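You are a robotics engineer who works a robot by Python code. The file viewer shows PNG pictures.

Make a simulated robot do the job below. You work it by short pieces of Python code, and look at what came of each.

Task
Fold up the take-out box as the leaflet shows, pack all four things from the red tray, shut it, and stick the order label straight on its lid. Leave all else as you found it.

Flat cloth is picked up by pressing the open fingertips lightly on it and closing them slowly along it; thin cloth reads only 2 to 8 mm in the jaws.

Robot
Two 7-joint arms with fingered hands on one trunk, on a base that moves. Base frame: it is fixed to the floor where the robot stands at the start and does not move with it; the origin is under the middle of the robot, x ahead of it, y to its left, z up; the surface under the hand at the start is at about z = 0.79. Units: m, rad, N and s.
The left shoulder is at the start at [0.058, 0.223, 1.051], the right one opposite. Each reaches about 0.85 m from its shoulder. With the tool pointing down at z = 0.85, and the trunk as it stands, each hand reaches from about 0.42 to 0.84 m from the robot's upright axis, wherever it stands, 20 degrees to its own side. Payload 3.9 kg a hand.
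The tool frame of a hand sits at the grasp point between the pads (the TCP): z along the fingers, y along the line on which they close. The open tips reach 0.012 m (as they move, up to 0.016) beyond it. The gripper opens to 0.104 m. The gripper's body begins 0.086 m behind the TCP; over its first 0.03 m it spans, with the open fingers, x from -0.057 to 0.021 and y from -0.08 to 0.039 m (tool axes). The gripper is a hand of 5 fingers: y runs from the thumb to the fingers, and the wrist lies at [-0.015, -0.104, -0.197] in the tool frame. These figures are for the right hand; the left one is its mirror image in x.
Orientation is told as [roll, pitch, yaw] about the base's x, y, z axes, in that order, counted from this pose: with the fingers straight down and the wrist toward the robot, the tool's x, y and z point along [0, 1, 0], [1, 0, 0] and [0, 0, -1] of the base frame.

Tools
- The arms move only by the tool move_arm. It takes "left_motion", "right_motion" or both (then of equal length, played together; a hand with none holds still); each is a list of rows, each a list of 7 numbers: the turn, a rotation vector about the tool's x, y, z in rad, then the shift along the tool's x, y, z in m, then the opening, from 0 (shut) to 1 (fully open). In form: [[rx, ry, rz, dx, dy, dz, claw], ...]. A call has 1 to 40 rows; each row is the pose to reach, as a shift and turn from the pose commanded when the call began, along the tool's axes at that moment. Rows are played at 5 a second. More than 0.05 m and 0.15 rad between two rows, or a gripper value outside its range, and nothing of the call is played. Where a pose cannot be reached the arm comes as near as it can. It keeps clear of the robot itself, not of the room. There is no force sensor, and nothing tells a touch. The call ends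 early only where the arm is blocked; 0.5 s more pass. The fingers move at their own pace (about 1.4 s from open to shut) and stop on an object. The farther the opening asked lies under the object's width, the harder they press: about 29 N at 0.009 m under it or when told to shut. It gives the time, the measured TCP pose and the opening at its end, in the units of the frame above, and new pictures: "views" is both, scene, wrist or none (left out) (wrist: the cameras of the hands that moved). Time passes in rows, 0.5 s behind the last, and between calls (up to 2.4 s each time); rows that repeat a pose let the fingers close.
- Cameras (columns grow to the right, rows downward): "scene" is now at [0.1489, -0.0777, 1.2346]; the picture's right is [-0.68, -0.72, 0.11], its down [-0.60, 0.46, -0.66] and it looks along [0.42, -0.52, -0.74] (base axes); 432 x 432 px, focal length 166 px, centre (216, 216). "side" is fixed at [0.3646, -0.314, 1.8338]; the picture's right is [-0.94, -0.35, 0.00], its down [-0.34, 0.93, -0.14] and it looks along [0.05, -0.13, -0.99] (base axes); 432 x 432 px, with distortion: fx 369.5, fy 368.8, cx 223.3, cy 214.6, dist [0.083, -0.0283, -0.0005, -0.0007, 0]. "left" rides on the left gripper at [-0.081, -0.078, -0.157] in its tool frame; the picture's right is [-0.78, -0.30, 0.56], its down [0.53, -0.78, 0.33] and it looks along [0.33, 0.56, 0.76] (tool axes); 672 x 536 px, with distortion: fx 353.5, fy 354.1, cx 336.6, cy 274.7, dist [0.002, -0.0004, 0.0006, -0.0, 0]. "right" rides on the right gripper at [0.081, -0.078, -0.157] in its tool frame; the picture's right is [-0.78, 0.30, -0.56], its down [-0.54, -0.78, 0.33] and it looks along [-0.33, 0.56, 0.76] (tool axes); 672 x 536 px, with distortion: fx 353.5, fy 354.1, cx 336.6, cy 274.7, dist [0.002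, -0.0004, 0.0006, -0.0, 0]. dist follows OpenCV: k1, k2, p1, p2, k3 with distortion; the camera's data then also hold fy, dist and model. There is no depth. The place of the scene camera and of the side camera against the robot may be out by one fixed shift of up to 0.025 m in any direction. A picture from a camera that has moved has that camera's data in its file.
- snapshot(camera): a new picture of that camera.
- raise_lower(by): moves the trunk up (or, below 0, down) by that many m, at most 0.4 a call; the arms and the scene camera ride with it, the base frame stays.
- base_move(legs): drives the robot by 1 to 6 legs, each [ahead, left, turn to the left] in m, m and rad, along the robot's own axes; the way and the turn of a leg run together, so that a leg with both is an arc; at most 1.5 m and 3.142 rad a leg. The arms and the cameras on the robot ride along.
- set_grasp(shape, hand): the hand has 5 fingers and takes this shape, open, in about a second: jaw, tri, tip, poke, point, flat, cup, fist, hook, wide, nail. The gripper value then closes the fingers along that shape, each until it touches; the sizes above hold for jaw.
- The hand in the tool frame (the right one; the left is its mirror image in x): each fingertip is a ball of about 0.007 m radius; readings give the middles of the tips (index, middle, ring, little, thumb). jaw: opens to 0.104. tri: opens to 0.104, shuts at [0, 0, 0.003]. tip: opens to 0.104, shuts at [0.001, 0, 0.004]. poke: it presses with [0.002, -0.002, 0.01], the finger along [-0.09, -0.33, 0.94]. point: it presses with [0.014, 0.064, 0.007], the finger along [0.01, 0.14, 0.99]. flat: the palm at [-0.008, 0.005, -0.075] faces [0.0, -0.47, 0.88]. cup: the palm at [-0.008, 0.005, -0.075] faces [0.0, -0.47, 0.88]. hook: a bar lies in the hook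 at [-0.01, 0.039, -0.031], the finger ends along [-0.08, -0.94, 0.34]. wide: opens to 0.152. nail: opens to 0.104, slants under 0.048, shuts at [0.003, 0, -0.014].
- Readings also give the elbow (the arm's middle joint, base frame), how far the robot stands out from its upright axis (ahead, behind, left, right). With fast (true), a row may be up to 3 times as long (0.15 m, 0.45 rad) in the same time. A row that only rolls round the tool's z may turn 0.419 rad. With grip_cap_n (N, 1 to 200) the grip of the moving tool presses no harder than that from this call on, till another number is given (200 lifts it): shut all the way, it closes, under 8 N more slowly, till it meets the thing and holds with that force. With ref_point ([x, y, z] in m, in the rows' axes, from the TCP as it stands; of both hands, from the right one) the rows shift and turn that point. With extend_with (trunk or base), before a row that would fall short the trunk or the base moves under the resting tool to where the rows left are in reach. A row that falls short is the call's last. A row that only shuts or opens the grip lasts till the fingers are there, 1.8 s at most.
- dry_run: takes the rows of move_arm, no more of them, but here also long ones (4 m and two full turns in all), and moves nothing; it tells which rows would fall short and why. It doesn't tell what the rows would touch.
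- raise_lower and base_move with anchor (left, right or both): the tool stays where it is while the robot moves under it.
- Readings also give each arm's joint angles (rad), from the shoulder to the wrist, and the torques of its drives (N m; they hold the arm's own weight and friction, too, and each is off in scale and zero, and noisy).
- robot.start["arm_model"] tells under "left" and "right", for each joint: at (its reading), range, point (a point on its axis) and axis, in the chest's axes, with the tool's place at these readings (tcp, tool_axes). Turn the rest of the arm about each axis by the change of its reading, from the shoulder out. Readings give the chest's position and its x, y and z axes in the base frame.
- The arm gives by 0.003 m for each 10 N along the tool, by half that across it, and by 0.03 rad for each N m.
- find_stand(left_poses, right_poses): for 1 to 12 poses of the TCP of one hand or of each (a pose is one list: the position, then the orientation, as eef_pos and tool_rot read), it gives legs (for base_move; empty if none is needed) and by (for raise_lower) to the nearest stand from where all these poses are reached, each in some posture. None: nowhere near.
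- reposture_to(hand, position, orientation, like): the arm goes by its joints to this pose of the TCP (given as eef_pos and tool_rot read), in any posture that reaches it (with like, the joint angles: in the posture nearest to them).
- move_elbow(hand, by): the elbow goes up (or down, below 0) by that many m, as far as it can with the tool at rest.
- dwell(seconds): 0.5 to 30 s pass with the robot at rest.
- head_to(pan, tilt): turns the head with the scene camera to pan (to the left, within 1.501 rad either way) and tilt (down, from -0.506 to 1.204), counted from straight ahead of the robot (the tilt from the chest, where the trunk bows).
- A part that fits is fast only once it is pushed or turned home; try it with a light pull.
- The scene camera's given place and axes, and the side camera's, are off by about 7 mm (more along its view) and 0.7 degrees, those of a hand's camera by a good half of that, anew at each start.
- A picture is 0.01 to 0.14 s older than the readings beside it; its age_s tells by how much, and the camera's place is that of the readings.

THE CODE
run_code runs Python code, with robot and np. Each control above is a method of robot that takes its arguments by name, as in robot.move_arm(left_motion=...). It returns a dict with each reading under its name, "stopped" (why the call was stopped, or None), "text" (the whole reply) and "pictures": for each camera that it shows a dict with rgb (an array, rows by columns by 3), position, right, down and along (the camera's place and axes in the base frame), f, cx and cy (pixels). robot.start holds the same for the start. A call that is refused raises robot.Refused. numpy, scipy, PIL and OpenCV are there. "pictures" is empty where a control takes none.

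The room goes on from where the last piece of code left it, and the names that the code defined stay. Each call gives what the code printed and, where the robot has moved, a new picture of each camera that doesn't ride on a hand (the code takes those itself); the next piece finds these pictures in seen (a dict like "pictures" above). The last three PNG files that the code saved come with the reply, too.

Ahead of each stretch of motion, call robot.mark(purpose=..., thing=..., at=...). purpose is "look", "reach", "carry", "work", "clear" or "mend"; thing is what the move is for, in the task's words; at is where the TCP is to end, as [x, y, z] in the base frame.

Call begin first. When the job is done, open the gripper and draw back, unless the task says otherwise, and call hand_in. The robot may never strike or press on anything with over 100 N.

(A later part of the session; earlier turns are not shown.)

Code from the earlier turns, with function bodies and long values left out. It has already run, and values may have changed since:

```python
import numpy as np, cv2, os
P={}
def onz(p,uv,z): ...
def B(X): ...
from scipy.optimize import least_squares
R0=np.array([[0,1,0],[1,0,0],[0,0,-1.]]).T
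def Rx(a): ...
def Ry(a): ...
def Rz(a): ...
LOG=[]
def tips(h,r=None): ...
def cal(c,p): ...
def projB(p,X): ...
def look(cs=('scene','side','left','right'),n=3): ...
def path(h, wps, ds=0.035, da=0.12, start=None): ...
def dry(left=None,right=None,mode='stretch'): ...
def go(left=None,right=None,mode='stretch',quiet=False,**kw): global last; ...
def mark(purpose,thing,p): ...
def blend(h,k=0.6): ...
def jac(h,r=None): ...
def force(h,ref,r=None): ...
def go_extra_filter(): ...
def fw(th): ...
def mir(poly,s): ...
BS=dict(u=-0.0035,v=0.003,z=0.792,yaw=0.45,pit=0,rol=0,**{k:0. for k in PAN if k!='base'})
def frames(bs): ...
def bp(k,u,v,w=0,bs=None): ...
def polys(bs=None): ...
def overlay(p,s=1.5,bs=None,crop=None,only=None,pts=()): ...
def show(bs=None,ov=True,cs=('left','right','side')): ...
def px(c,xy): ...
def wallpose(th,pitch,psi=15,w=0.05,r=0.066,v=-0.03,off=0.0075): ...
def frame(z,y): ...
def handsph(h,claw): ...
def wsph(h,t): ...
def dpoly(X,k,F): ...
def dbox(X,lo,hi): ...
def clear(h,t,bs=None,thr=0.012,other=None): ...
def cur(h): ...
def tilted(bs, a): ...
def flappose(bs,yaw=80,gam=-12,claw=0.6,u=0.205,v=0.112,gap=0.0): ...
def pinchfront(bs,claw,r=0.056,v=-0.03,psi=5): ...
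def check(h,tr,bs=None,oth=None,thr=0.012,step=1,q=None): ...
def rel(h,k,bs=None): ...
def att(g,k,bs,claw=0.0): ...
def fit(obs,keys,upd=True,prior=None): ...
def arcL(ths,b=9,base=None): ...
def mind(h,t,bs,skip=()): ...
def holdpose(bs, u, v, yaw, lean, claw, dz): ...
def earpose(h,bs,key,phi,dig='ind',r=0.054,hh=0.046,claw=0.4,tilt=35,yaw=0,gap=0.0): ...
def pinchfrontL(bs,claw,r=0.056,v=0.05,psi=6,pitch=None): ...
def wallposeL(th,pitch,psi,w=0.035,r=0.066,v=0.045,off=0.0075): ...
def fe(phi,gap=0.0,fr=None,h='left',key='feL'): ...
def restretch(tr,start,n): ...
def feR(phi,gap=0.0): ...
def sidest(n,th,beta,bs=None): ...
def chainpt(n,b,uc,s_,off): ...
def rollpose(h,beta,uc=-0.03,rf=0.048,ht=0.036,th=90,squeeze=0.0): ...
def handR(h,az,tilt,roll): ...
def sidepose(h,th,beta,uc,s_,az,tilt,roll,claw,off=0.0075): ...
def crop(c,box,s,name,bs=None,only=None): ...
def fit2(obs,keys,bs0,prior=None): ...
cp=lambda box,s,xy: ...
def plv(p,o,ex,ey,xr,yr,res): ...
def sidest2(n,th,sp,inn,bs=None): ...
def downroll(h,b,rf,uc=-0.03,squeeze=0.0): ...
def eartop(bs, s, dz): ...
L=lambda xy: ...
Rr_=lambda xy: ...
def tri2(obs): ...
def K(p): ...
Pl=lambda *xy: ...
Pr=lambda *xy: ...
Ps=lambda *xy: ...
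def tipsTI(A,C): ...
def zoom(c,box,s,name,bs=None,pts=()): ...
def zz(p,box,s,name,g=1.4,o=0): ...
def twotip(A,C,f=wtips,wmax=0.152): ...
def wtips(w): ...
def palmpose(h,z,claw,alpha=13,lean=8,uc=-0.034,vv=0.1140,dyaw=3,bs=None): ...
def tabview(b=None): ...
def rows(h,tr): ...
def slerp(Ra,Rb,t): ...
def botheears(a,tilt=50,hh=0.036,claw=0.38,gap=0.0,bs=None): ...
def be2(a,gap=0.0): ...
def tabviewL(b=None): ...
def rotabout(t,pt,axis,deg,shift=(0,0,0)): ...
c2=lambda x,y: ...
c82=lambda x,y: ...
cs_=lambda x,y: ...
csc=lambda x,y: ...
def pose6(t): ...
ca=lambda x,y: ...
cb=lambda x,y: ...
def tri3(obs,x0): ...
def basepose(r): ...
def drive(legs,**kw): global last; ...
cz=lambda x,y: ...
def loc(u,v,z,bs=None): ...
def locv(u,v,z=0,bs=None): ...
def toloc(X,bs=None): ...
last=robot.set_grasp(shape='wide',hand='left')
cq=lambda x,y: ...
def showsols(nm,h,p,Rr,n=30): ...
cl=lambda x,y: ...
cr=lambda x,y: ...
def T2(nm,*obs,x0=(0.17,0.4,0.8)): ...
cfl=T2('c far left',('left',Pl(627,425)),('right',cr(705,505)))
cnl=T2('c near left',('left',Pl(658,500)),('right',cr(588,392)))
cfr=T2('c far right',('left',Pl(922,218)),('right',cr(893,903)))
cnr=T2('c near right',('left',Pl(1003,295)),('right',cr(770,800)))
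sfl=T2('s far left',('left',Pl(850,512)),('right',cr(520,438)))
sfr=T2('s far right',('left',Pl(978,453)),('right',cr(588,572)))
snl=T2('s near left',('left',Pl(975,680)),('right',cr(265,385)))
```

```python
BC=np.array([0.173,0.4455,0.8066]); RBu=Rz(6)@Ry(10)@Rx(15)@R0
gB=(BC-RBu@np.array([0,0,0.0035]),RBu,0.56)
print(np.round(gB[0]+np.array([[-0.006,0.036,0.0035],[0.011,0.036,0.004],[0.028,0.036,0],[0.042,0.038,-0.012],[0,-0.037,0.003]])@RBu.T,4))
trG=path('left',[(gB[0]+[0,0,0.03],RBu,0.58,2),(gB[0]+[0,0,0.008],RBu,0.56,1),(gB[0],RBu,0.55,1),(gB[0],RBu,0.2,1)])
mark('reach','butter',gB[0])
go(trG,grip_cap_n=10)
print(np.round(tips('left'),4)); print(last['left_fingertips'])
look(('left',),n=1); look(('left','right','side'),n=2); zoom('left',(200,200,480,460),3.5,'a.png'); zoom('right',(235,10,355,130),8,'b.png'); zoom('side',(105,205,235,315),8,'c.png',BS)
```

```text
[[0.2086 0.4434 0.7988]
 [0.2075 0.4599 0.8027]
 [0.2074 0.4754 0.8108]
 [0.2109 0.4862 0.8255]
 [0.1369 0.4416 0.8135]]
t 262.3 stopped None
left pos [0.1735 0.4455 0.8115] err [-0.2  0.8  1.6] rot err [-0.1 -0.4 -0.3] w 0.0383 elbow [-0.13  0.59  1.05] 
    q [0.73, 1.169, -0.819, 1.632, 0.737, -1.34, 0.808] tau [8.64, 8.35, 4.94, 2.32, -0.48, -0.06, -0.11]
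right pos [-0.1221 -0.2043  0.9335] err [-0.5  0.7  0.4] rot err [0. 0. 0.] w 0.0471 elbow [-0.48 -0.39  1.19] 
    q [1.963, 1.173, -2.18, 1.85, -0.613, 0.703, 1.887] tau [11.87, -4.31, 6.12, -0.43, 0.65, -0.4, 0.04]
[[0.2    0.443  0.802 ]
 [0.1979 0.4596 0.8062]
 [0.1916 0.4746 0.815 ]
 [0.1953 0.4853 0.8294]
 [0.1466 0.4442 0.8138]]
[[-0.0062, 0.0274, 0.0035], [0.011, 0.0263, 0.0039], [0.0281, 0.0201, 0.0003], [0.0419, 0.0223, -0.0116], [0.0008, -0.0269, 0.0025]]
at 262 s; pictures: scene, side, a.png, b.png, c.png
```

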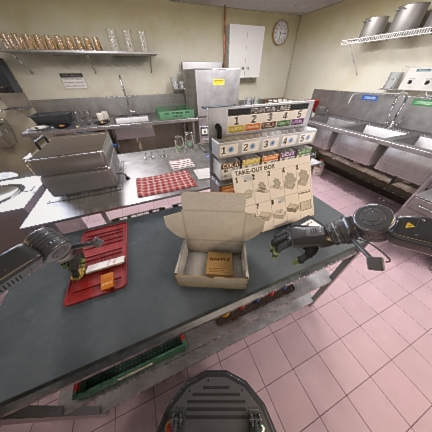

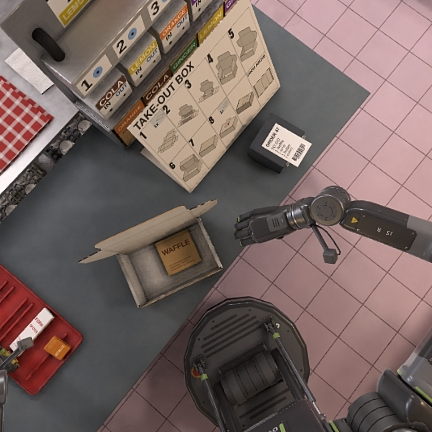

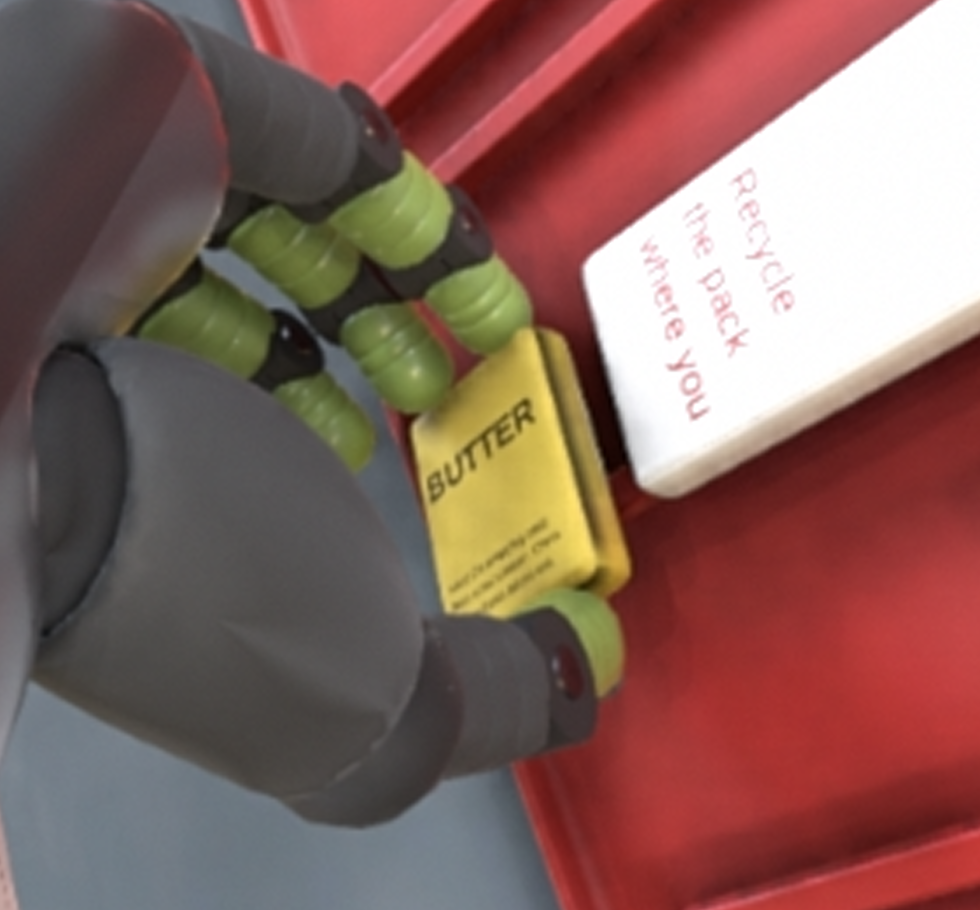

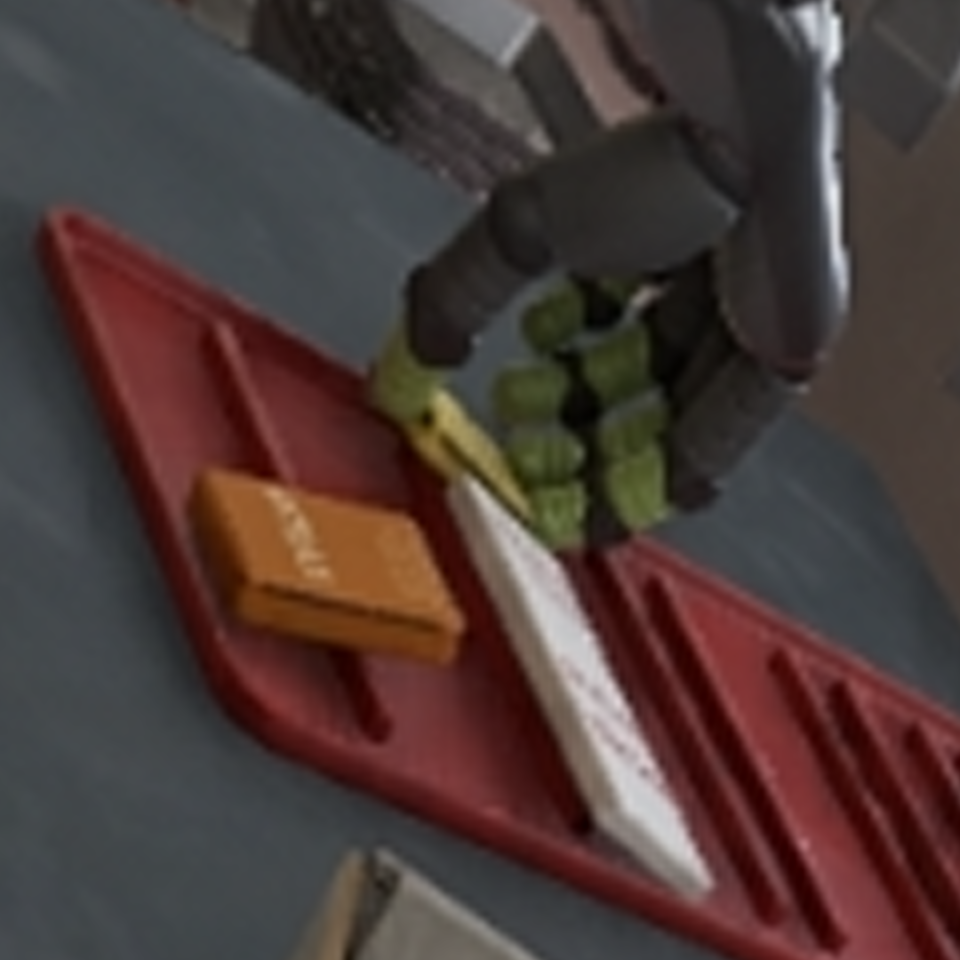

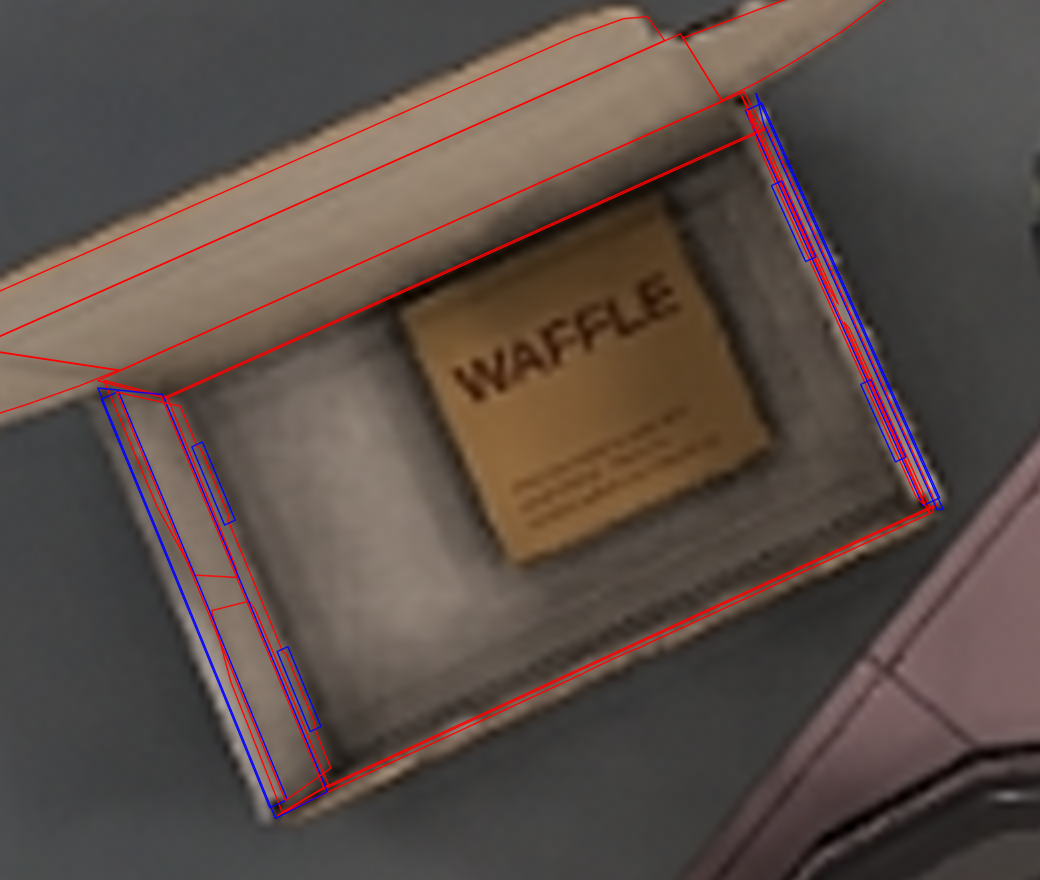

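```python
for xy in ((402,315),(660,203),(772,440),(517,565)): print(np.round(toloc(B(onz(P['side'],cp((105,205),8,xy),0.808))[0]),4))
BS.update(v=BS['v']+0.0015,u=BS['u']+0.0005)
Rp=Rz(BS['yaw']-90)@Ry(4)@Rx(15)@R0
pB_=(loc(0.022,0.058,0.8025)-Rp@np.array([0,0,0.0035]),Rp,0.2)
print(np.round(toloc(pB_[0]+np.array(last['left_fingertips'])@Rp.T),4))
trC=path('left',[(gB[0]+[0,0,0.015],RBu,0.2,1),(gB[0]+[-0.01,-0.015,0.05],slerp(RBu,Rp,0.06),0.2),(np.array([0.09,0.27,0.905]),slerp(RBu,Rp,0.55),0.2),(loc(-0.015,0.125,0.915),slerp(RBu,Rp,0.92),0.2),(pB_[0]+locv(-0.012,0.0,0.09),Rp,0.2),(pB_[0]+locv(-0.004,0,0.045),Rp,0.2),(pB_[0]+[0,0,0.012],Rp,0.2,1),(pB_[0]+[0,0,0.003],Rp,0.2,1),(*pB_,1)],da=0.14)
check('left',[(t[0],t[1],0.45) for t in trC[4:]],BS,cur('right'),0.012)
r=dry(trC)
```

```text
[0.064  0.0263 0.808 ]
[ 0.0627 -0.0716  0.808 ]
[-0.0296 -0.0738  0.808 ]
[-0.0321  0.0238  0.808 ]
[[0.016  0.0308 0.799 ]
 [0.0327 0.0316 0.8031]
 [0.0483 0.0372 0.8114]
 [0.0586 0.034  0.8263]
 [0.0225 0.0848 0.8055]]
  16 [0.046 0.028 0.873]  inL:thT 12
  17 [0.05  0.026 0.851]  spL:th2 11,thT 11; inL:th2 9,thT 9
  18 [0.053 0.024 0.818]  base:indT 11; back:litT 10; spL:th1 7,th2 9; inL:th1 5,th2 7,thT 10
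  19 [0.053 0.024 0.809]  base:indT 2,midT 6,thT 9; back:litT 9; spL:th1 9,th2 11; inL:th1 5,th2 7,thT 10; table:indT 5,midT 9,thT 12
  20 [0.053 0.024 0.806]  base:indT -1,midT 3,thT 6,ind2 10; back:litT 9; beL:th1 12; spL:th1 10,th2 12; inL:th1 5,th2 7,thT 10; table:indT 2,midT 6,thT 9
  q end [ 0.96  0.52 -1.05  1.55  1.27 -1.13 -0.93]
25 rows: every row is in reach
left fingertips at the last pose, as now bent (base frame): [[0.53, -0.259, 0.799], [0.542, -0.27, 0.803], [0.556, -0.278, 0.812], [0.562, -0.287, 0.827], [0.572, -0.225, 0.805]]
at 262 s; pictures: scene, side
```

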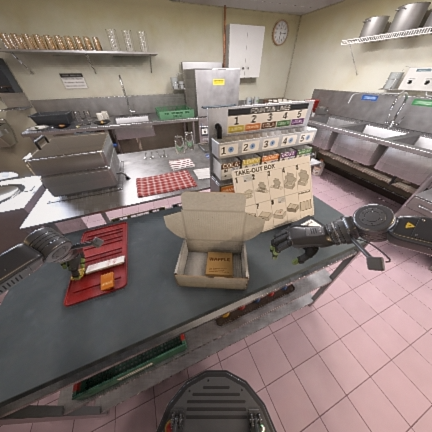

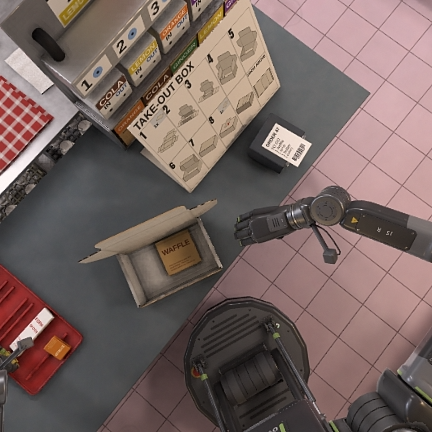

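```python
pB_=(loc(0.020,0.061,0.8045)-Rp@np.array([0,0,0.0035]),Rp,0.2)
trC=path('left',[(gB[0]+[0,0,0.015],RBu,0.2,1),(gB[0]+[-0.01,-0.015,0.05],slerp(RBu,Rp,0.06),0.2),(np.array([0.09,0.27,0.905]),slerp(RBu,Rp,0.55),0.2),(loc(-0.015,0.125,0.915),slerp(RBu,Rp,0.92),0.2),(pB_[0]+locv(-0.012,-0.002,0.09),Rp,0.2),(pB_[0]+locv(-0.004,-0.002,0.045),Rp,0.2),(pB_[0]+[0,0,0.012],Rp,0.2,1),(pB_[0]+[0,0,0.003],Rp,0.2,1),(*pB_,1)],da=0.14)
mark('carry','butter',pB_[0]); go(trC); print(np.round(toloc(tips('left')),4))
look(('left',),n=1); zoom('left',(200,200,560,500),3,'a.png')
SCt=np.array([0.0998,0.345,0.8085]); RS=Rz(-90)@Rx(14)@R0
gS=(SCt-RS@np.array([0.001,0,0.0035]),RS,0.56)
preS=(gS[0]+[-0.003,-0.004,0.05],RS,0.58)
trO=[(pB_[0],Rp,0.46)]+path('left',[(pB_[0]+[0,0,0.018],Rp,0.46,1),(pB_[0]+locv(-0.005,-0.003,0.055),Rp,0.46,1),(pB_[0]+locv(-0.018,0.006,0.094),Rp,0.46,1)],start=(pB_[0],Rp,0.46))
trN=path('left',[(loc(-0.025,0.15,0.915),slerp(Rp,RS,0.3),0.52),(np.array([0.09,0.29,0.895]),slerp(Rp,RS,0.8),0.58),preS],start=trO[-1],ds=0.045,da=0.14)
check('left',trO[2:]+trN,BS,cur('right'),0.008)
r=dry(trO+trN)
if 'every row' in r['text'] and last['left_width']>0.03:
    mark('clear','butter',trO[-1][0]); go(trO,quiet=True)
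    mark('reach','syrup',gS[0]); go(trN)
    look(n=1); look(n=2); zoom('left',(200,150,672,536),2.2,'b.png',None,pts=[sfl,sfr,snl]); zoom('side',(105,205,235,315),8,'c.png')
```

```text
t 267.8 stopped None
left pos [0.0544 0.0276 0.8111] err [ 1.5 -0.2  3.2] rot err [-0.4  0.2  0.1] w 0.0373 elbow [-0.06  0.4   0.98] 
    q [0.96, 0.531, -1.037, 1.567, 1.283, -1.131, -0.934] tau [11.93, 0.57, 4.3, 3.76, -0.02, 0.44, -0.13]
right pos [-0.1219 -0.2049  0.9332] err [-0.2  0.   0.1] rot err [0. 0. 0.] w 0.0471 elbow [-0.48 -0.39  1.19] 
    q [1.96, 1.173, -2.18, 1.848, -0.611, 0.702, 1.883] tau [11.81, -4.9, 6.09, -0.22, 0.63, -0.35, 0.05]
[[0.0159 0.0355 0.8039]
 [0.0327 0.0374 0.8088]
 [0.0475 0.0404 0.8167]
 [0.0581 0.0377 0.8317]
 [0.0207 0.089  0.8101]]
  q end [ 0.61  1.42 -0.77  1.83  1.82 -0.84 -1.1 ]
12 rows: every row is in reach
left fingertips at the last pose, as now bent (base frame): [[0.684, 0.018, 0.856], [0.7, 0.014, 0.86], [0.716, 0.013, 0.868], [0.726, 0.007, 0.884], [0.707, 0.067, 0.859]]
t 272.1 stopped None
left pos [0.0937 0.3409 0.8616] err [-1.3 -0.1 -0.1] rot err [ 0.1 -0.2  0. ] w 0.0609 elbow [-0.17  0.63  1.11] 
    q [0.567, 1.419, -0.71, 1.834, 1.815, -0.848, -1.094] tau [8.2, 10.09, 7.03, 1.75, 0.11, 0.54, -0.05]
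right pos [-0.122  -0.2041  0.9331] err [-0.3  0.8  0. ] rot err [0. 0. 0.] w 0.0471 elbow [-0.48 -0.39  1.19] 
    q [1.967, 1.175, -2.18, 1.85, -0.614, 0.703, 1.89] tau [12.16, -4.96, 5.95, -0.38, 0.63, -0.39, 0.04]
at 272 s; pictures: scene, side, a.png, b.png, c.png
```

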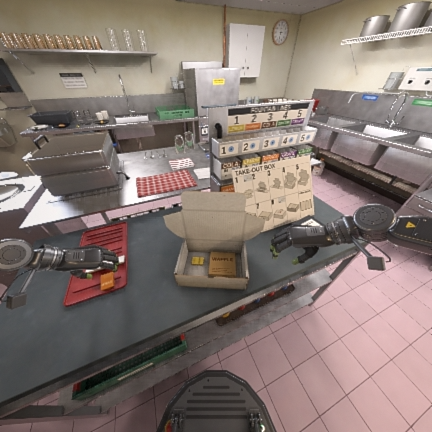

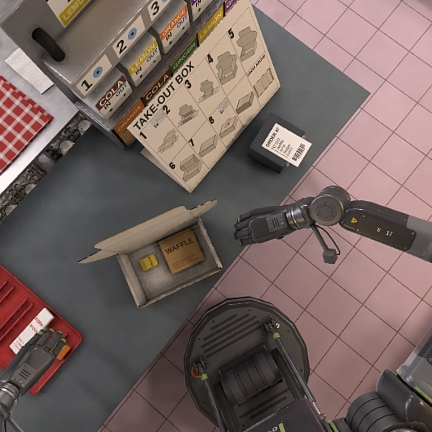

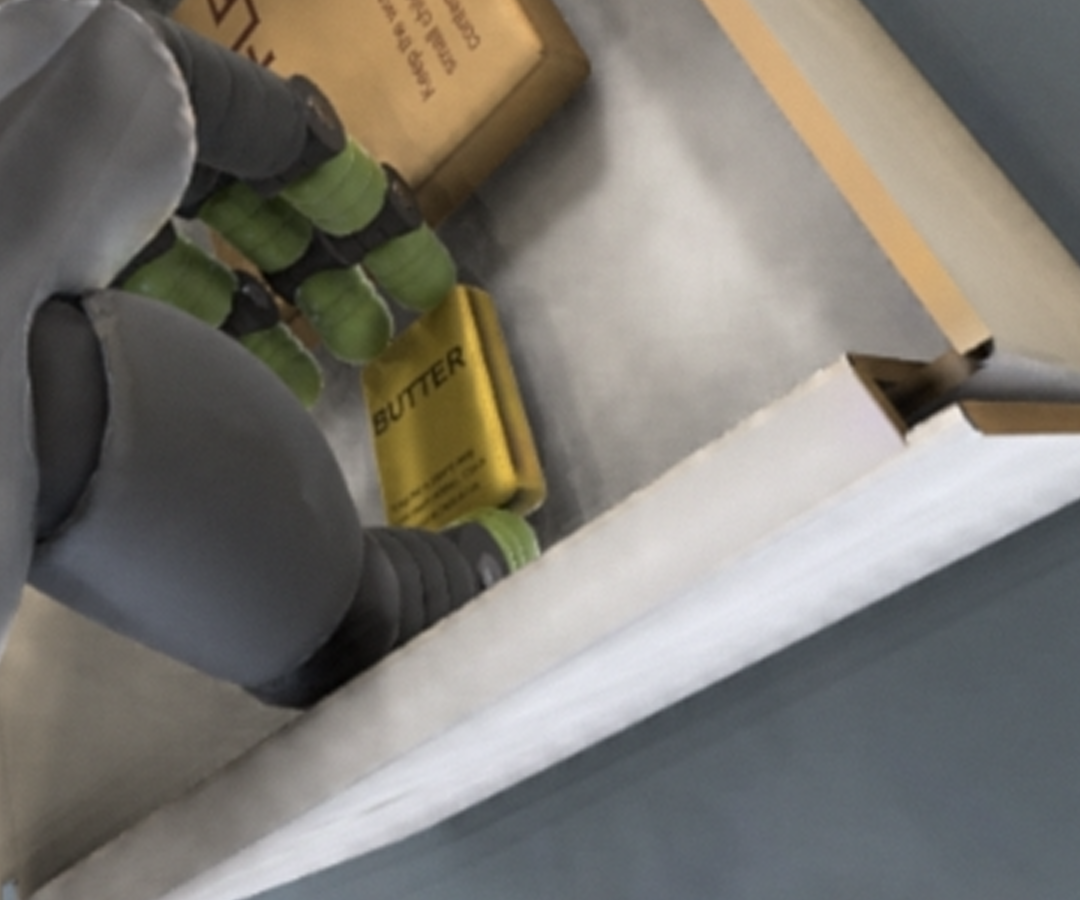

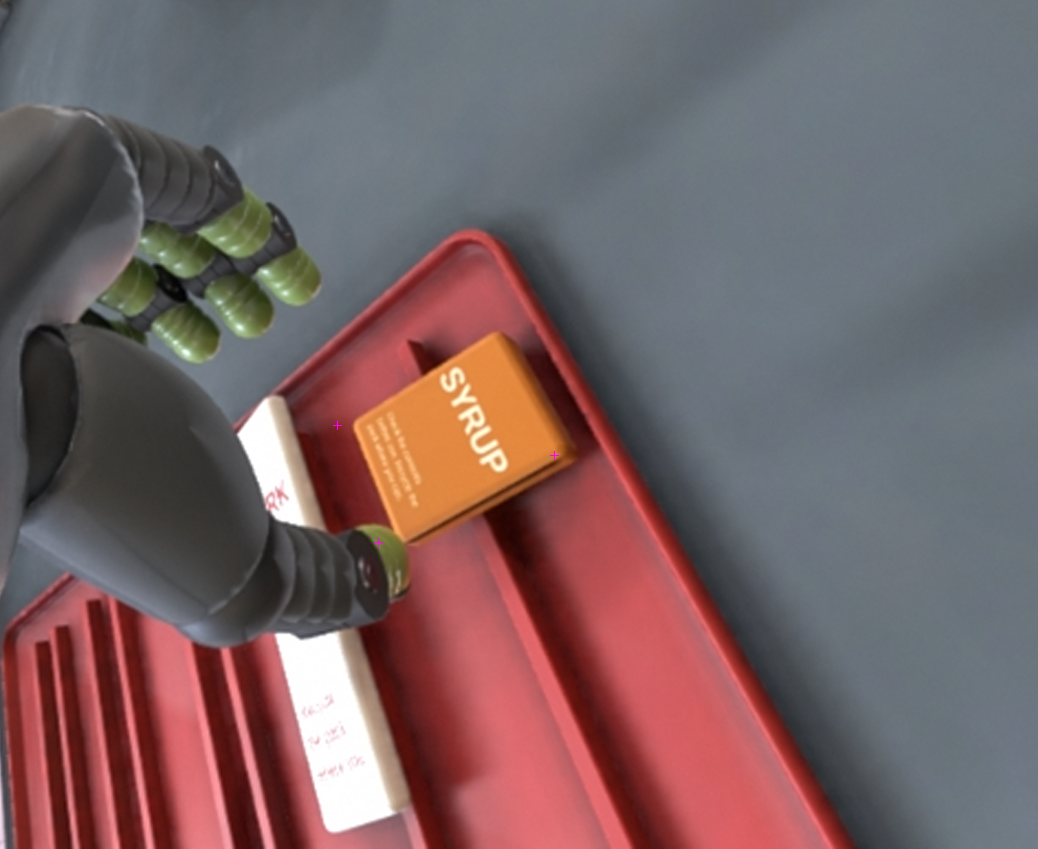

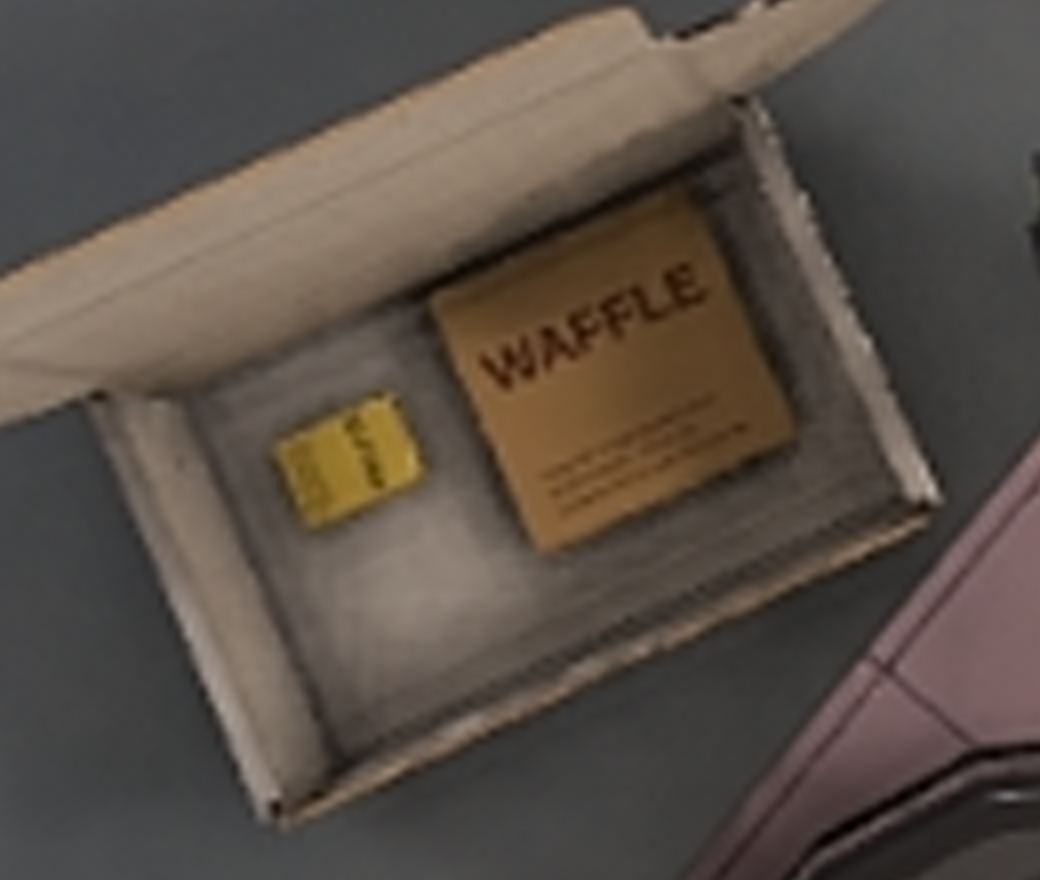

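```python
cq=lambda x,y:cp((200,150),2.2,(x,y))
Sn=np.array([B(onz(P['left'],cq(*xy),z))[0] for xy,z in (((354,421),0.819),((501,330),0.806),((407,543),0.819),((563,450),0.806))]); print(np.round(Sn,4),Sn.mean(0))
SCt=np.array([Sn.mean(0)[0]+0.0017,Sn.mean(0)[1],0.8085]); gS=(SCt-RS@np.array([0.001,0,0.0035]),RS,0.54)
trG=path('left',[(gS[0]+[0,0,0.012],RS,0.55,2),(gS[0],RS,0.52,1),(gS[0],RS,0.2,1)])
mark('reach','syrup',gS[0])
go(trG,grip_cap_n=10)
print(np.round(tips('left'),4)); print(last['left_fingertips'])
look(('left',),n=1); look(('left','right'),n=2); zoom('left',(200,200,480,460),3.5,'a.png'); zoom('right',(235,10,355,130),8,'b.png')
```

```text
[[0.1186 0.3279 0.819 ]
 [0.0683 0.3265 0.806 ]
 [0.1161 0.3667 0.819 ]
 [0.0687 0.3634 0.806 ]] [0.09291673 0.34611151 0.8125    ]
t 274.5 stopped None
left pos [0.0939 0.346  0.813 ] err [ 1.1 -0.1  1.3] rot err [ 0.2 -0.  -0.1] w 0.0345 elbow [-0.17  0.63  1.09] 
    q [0.529, 1.382, -0.796, 1.773, 1.822, -0.749, -1.189] tau [7.63, 10.27, 6.46, 2.24, 0.11, 0.47, -0.07]
right pos [-0.122  -0.2041  0.9331] err [-0.3  0.8  0. ] rot err [0. 0. 0.] w 0.0471 elbow [-0.48 -0.39  1.19] 
    q [1.967, 1.175, -2.18, 1.85, -0.614, 0.703, 1.89] tau [11.78, -4.47, 6.18, -0.28, 0.66, -0.37, 0.04]
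[[0.089  0.3222 0.8078]
 [0.1059 0.3227 0.8119]
 [0.1217 0.3245 0.8193]
 [0.1313 0.3258 0.8342]
 [0.0943 0.3728 0.8098]]
[[-0.0059, 0.0238, 0.0038], [0.0114, 0.0233, 0.0039], [0.0286, 0.0214, 0.0006], [0.0415, 0.0201, -0.0115], [-0.0005, -0.0268, 0.0033]]
at 274 s; pictures: scene, side, a.png, b.png
```

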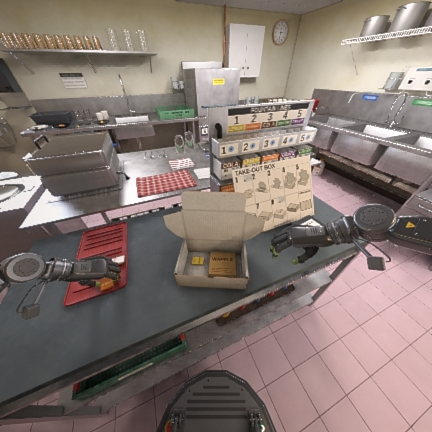

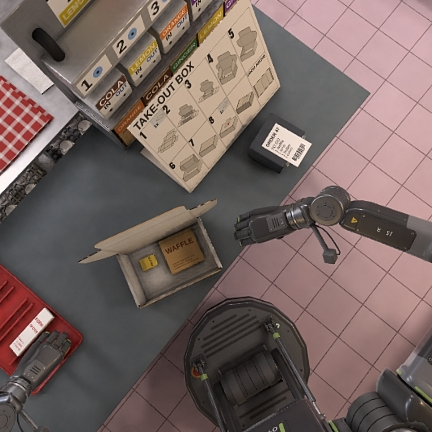

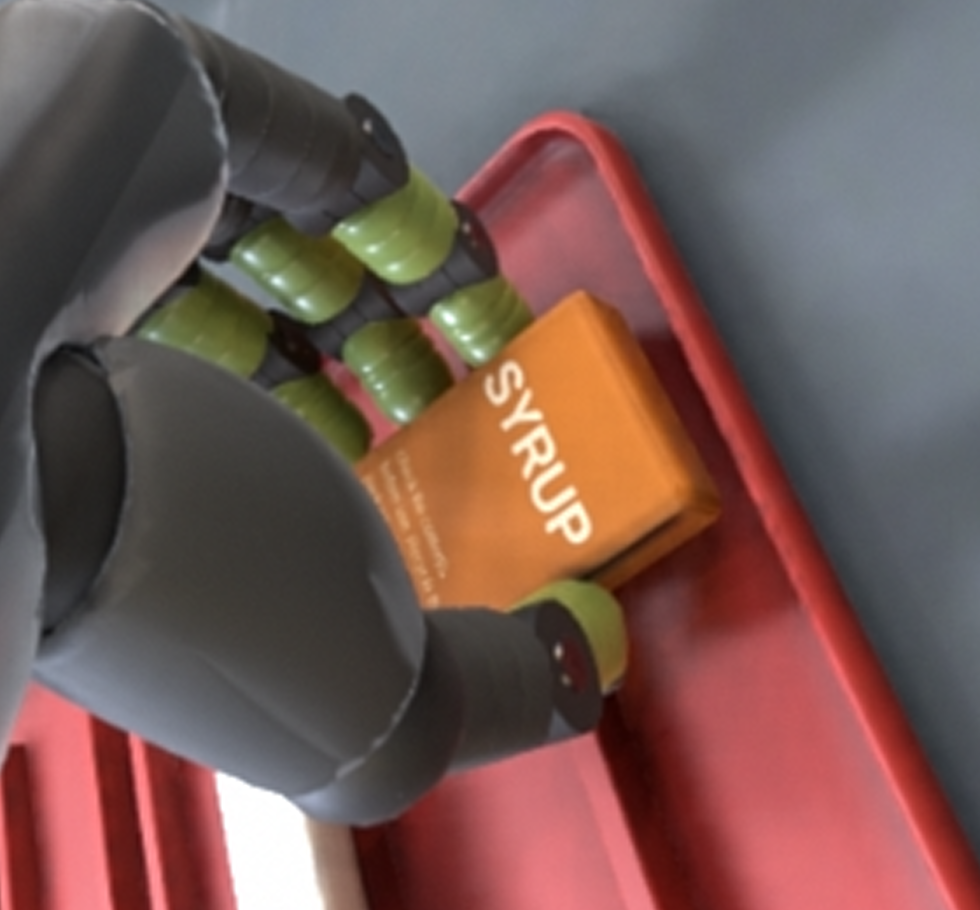

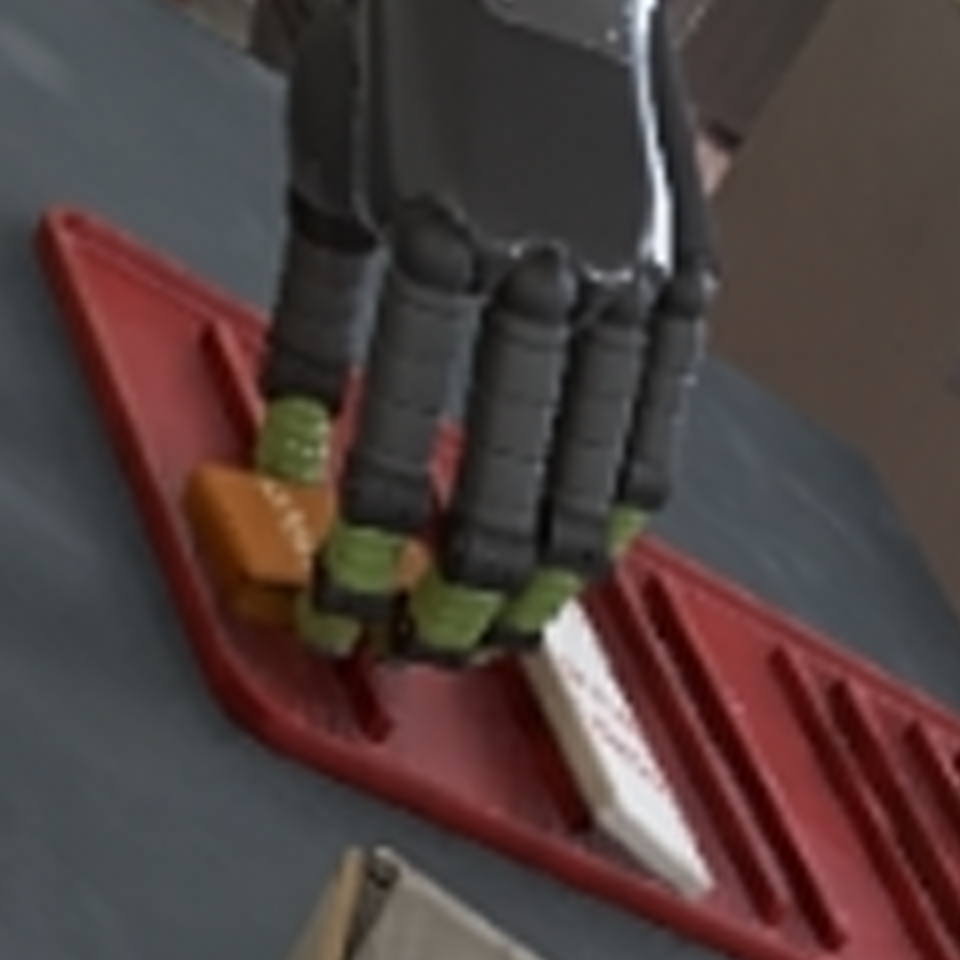

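```python
for xy in ((312,530),(428,480),(275,440)): print(np.round(toloc(B(onz(P['side'],cp((105,205),8,xy),0.802))[0]),4))
Rp=Rz(BS['yaw']-90)@Ry(2)@Rx(4)@R0
pS=(loc(-0.027,0.054,0.8035)-Rp@np.array([0,0,0.0035]),Rp,0.2)
trC=path('left',[(gS[0]+[0,0,0.015],RS,0.2,1),(gS[0]+[-0.004,-0.012,0.055],slerp(RS,Rp,0.1),0.2),(np.array([0.07,0.25,0.905]),slerp(RS,Rp,0.45),0.2),(loc(-0.025,0.125,0.915),slerp(RS,Rp,0.9),0.2),(pS[0]+locv(0.002,0.0,0.09),Rp,0.2),(pS[0]+locv(0,0,0.045),Rp,0.2),(pS[0]+[0,0,0.012],Rp,0.2,1),(pS[0]+[0,0,0.003],Rp,0.2,1),(*pS,1)],ds=0.045,da=0.14)
check('left',[(t[0],t[1],0.42) for t in trC[4:]],BS,cur('right'),0.009)
CC=np.array([0.1775,0.357,0.8048]); RC=Ry(9)@Rx(3)@R0
gC=(CC-RC@np.array([0.002,0,0.0035]),RC,0.55); preC=(gC[0]+[-0.006,-0.004,0.05],RC,0.58)
trO=[(pS[0],Rp,0.44)]+path('left',[(pS[0]+[0,0,0.018],Rp,0.44,1),(pS[0]+locv(0,-0.002,0.055),Rp,0.44,1),(pS[0]+locv(0,0.008,0.096),slerp(Rp,RC,0.04),0.46,1)],start=(pS[0],Rp,0.44))
trN=path('left',[(loc(-0.03,0.15,0.915),slerp(Rp,RC,0.3),0.52),(np.array([0.125,0.28,0.895]),slerp(Rp,RC,0.75),0.58),preC],start=trO[-1],ds=0.045,da=0.14)
print('out'); check('left',trO[2:]+trN,BS,cur('right'),0.010)
r=dry(trC+trO+trN)
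if 'every row' in r['text']:
    mark('carry','syrup',pS[0]); go(trC); print(np.round(toloc(tips('left')),4))
    look(('left',),n=1); zoom('left',(200,200,560,500),3,'a.png')
    if last['left_width']>0.028:
        mark('clear','syrup',trO[-1][0]); go(trO,quiet=True)
        mark('reach','cutlery pack',gC[0]); go(trN)
        look(n=1); look(n=2); zoom('left',(200,150,672,536),2.2,'b.png',None,pts=[cfl,cfr,cnl,cnr]); zoom('side',(105,205,235,315),8,'c.png')
```

```text
[0.009 0.083 0.802]
[0.0081 0.0398 0.802 ]
[0.0431 0.0827 0.802 ]
  9 [0.008 0.042 0.819]  inL:th1 8
  10 [0.008 0.042 0.81 ]  base:indT 6,midT 6,thT 9; inL:th1 7; table:indT 9
  11 [0.008 0.042 0.807]  base:indT 3,midT 3,thT 6,ringT 8; inL:th1 7; table:indT 6,midT 6,thT 9
  q end [ 0.98  0.56 -1.09  1.6   1.42 -1.19 -0.83]
out
  q end [ 0.97  1.15 -0.98  1.73  0.9  -1.32  0.91]
35 rows: every row is in reach
left fingertips at the last pose, as now bent (base frame): [[0.793, 0.011, 0.85], [0.798, 0.027, 0.851], [0.803, 0.043, 0.856], [0.808, 0.056, 0.869], [0.747, 0.032, 0.859]]
t 278.9 stopped None
left pos [0.0065 0.0415 0.8075] err [-1.6 -0.3  0.5] rot err [ 0.  -0.2  0.2] w 0.0216 elbow [-0.06  0.41  0.98] 
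    q [0.948, 0.55, -1.044, 1.614, 1.391, -1.222, -0.831] tau [14.0, 1.01, 5.77, 4.6, 0.21, 0.5, -0.07]
right pos [-0.1214 -0.2062  0.9336] err [ 0.2 -1.2  0.5] rot err [0.1 0.1 0. ] w 0.0471 elbow [-0.48 -0.39  1.19] 
    q [1.965, 1.175, -2.18, 1.85, -0.613, 0.703, 1.888] tau [11.86, -4.57, 5.88, -0.34, 0.62, -0.36, 0.02]
[[-0.0335  0.0361  0.8024]
 [-0.0175  0.0359  0.8036]
 [-0.0013  0.0351  0.8089]
 [ 0.0121  0.0324  0.8212]
 [-0.0283  0.0719  0.8045]]
at 279 s; pictures: scene, side, a.png
```

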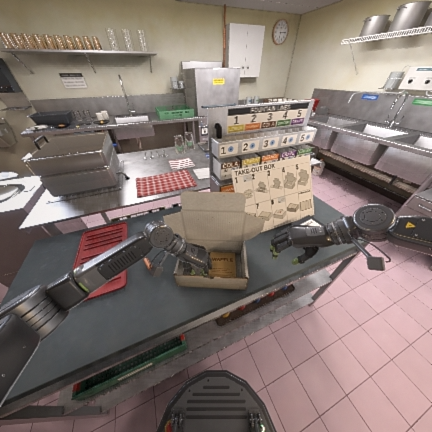

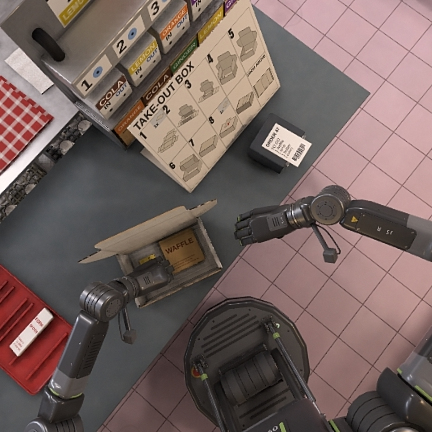

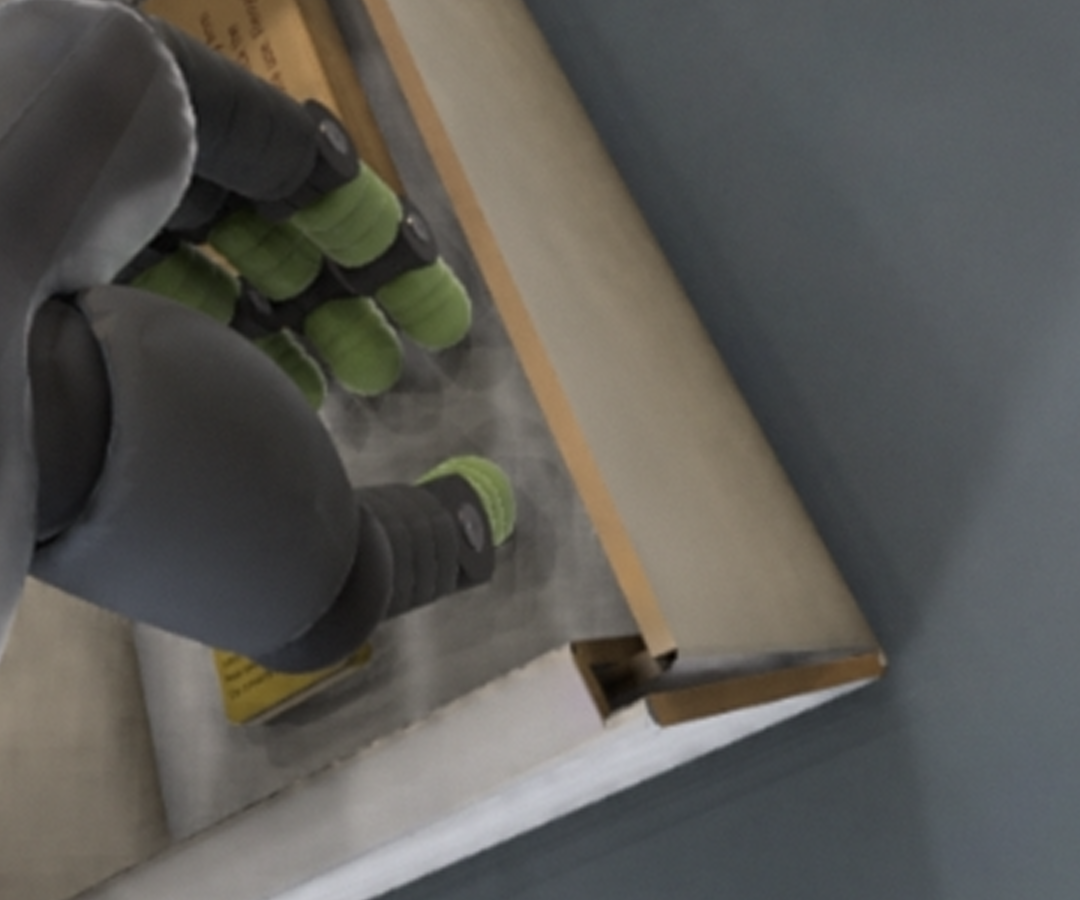

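```python
look(n=3); show(None,ov=False,cs=('left','right')); zoom('scene',(40,200,260,340),5,'c.png')
```

```text
at 279 s; pictures: a.png, b.png, c.png
```

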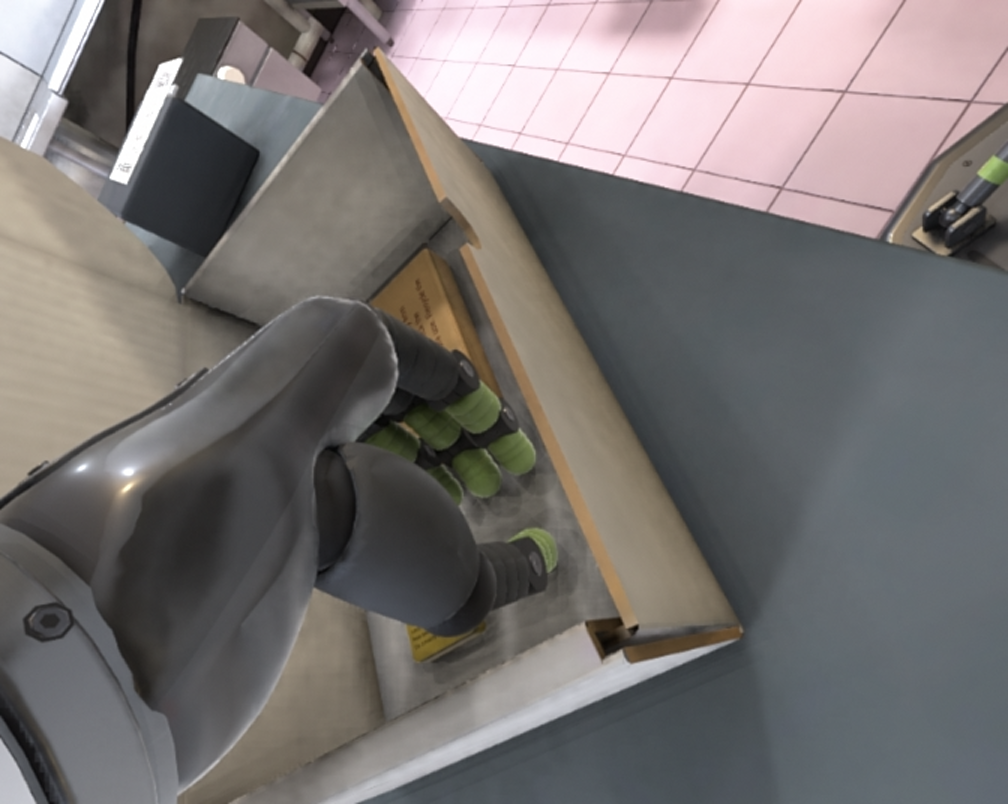

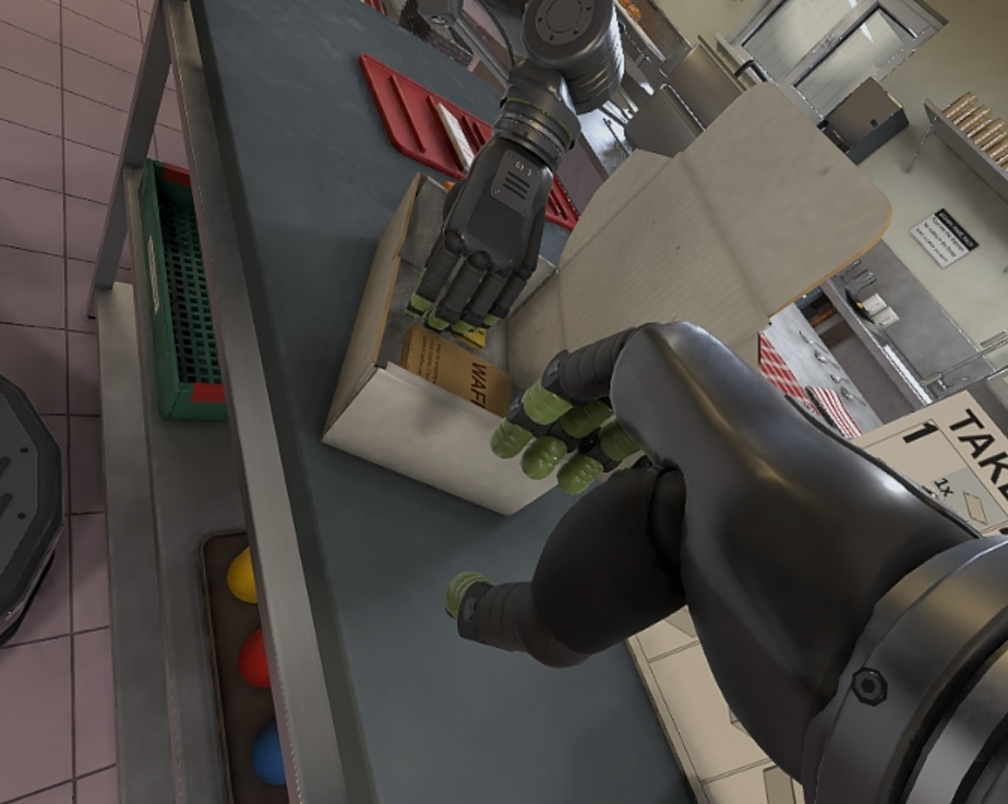

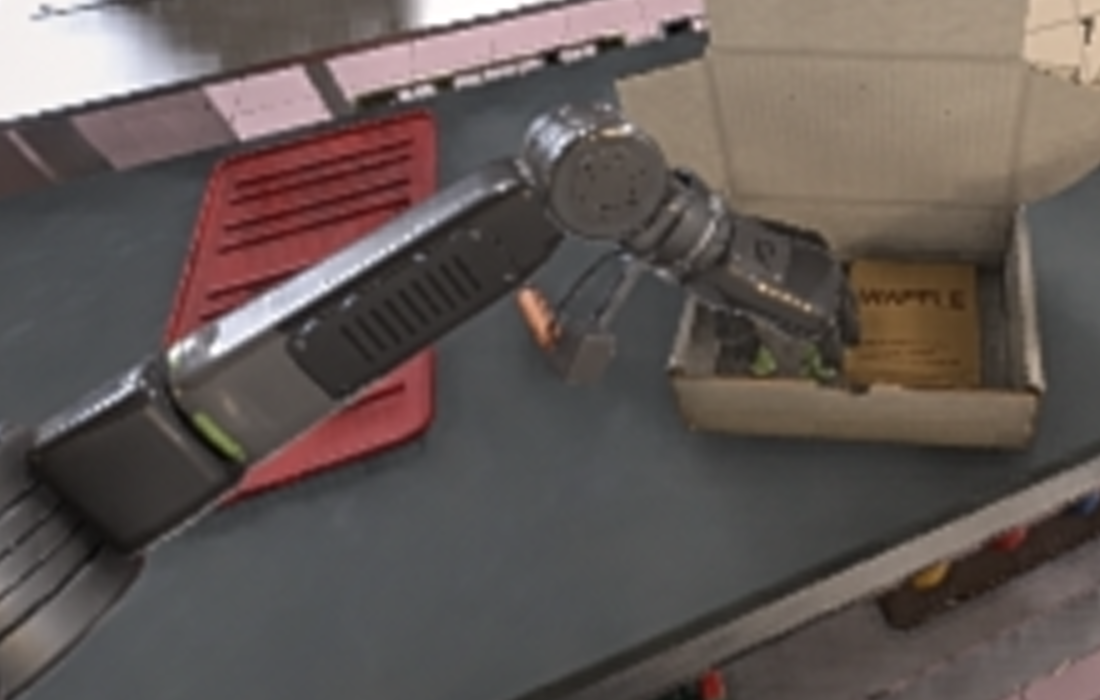

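```python
X=B(onz(P['scene'],cp((40,200),5,(537,315)),0.81))[0]; print(X, toloc(X))
Ry_=Rz(-100)@Rx(8)@R0
trO=path('left',[(pS[0]+[0,0,0.03],Rp,0.3,1),(pS[0]+locv(0,-0.002,0.065),Rp,0.35,1),(pS[0]+locv(0,0.008,0.098),Rp,0.4,1),(loc(-0.02,0.12,0.915),slerp(Rp,Ry_,0.5),0.5),(np.r_[X[:2]+[-0.01,0.0],0.90],Ry_,0.6)],ds=0.045)
check('left',trO[1:],BS,None,0.01)
mark('mend','syrup',np.r_[X[:2],0.81]); go(trO)
look(n=1); look(n=3); show(None,ov=False,cs=('left',)); zoom('right',(255,70,355,170),9,'b.png'); zoom('scene',(115,230,185,300),12,'c.png')
```

```text
[0.11398863 0.2083013  0.81      ] [-0.00433569  0.24985832  0.81      ]
  q end [ 0.94  0.98 -0.79  1.7   1.62 -1.25 -0.89]
t 280.9 stopped None
left pos [0.1054 0.2095 0.8984] err [ 1.4  1.2 -1.6] rot err [-0.1  0.  -0. ] w 0.0608 elbow [-0.08  0.54  1.04] 
    q [0.93, 0.979, -0.78, 1.696, 1.623, -1.26, -0.901] tau [12.14, 5.83, 6.85, 3.31, 0.34, 0.51, -0.06]
right pos [-0.1224 -0.2046  0.9328] err [-0.8  0.4 -0.3] rot err [ 0.1  0.1 -0. ] w 0.0471 elbow [-0.48 -0.39  1.19] 
    q [1.965, 1.175, -2.18, 1.85, -0.613, 0.703, 1.888] tau [12.08, -4.89, 5.71, -0.31, 0.52, -0.36, 0.06]
at 281 s; pictures: scene, side, a.png, b.png, c.png
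```

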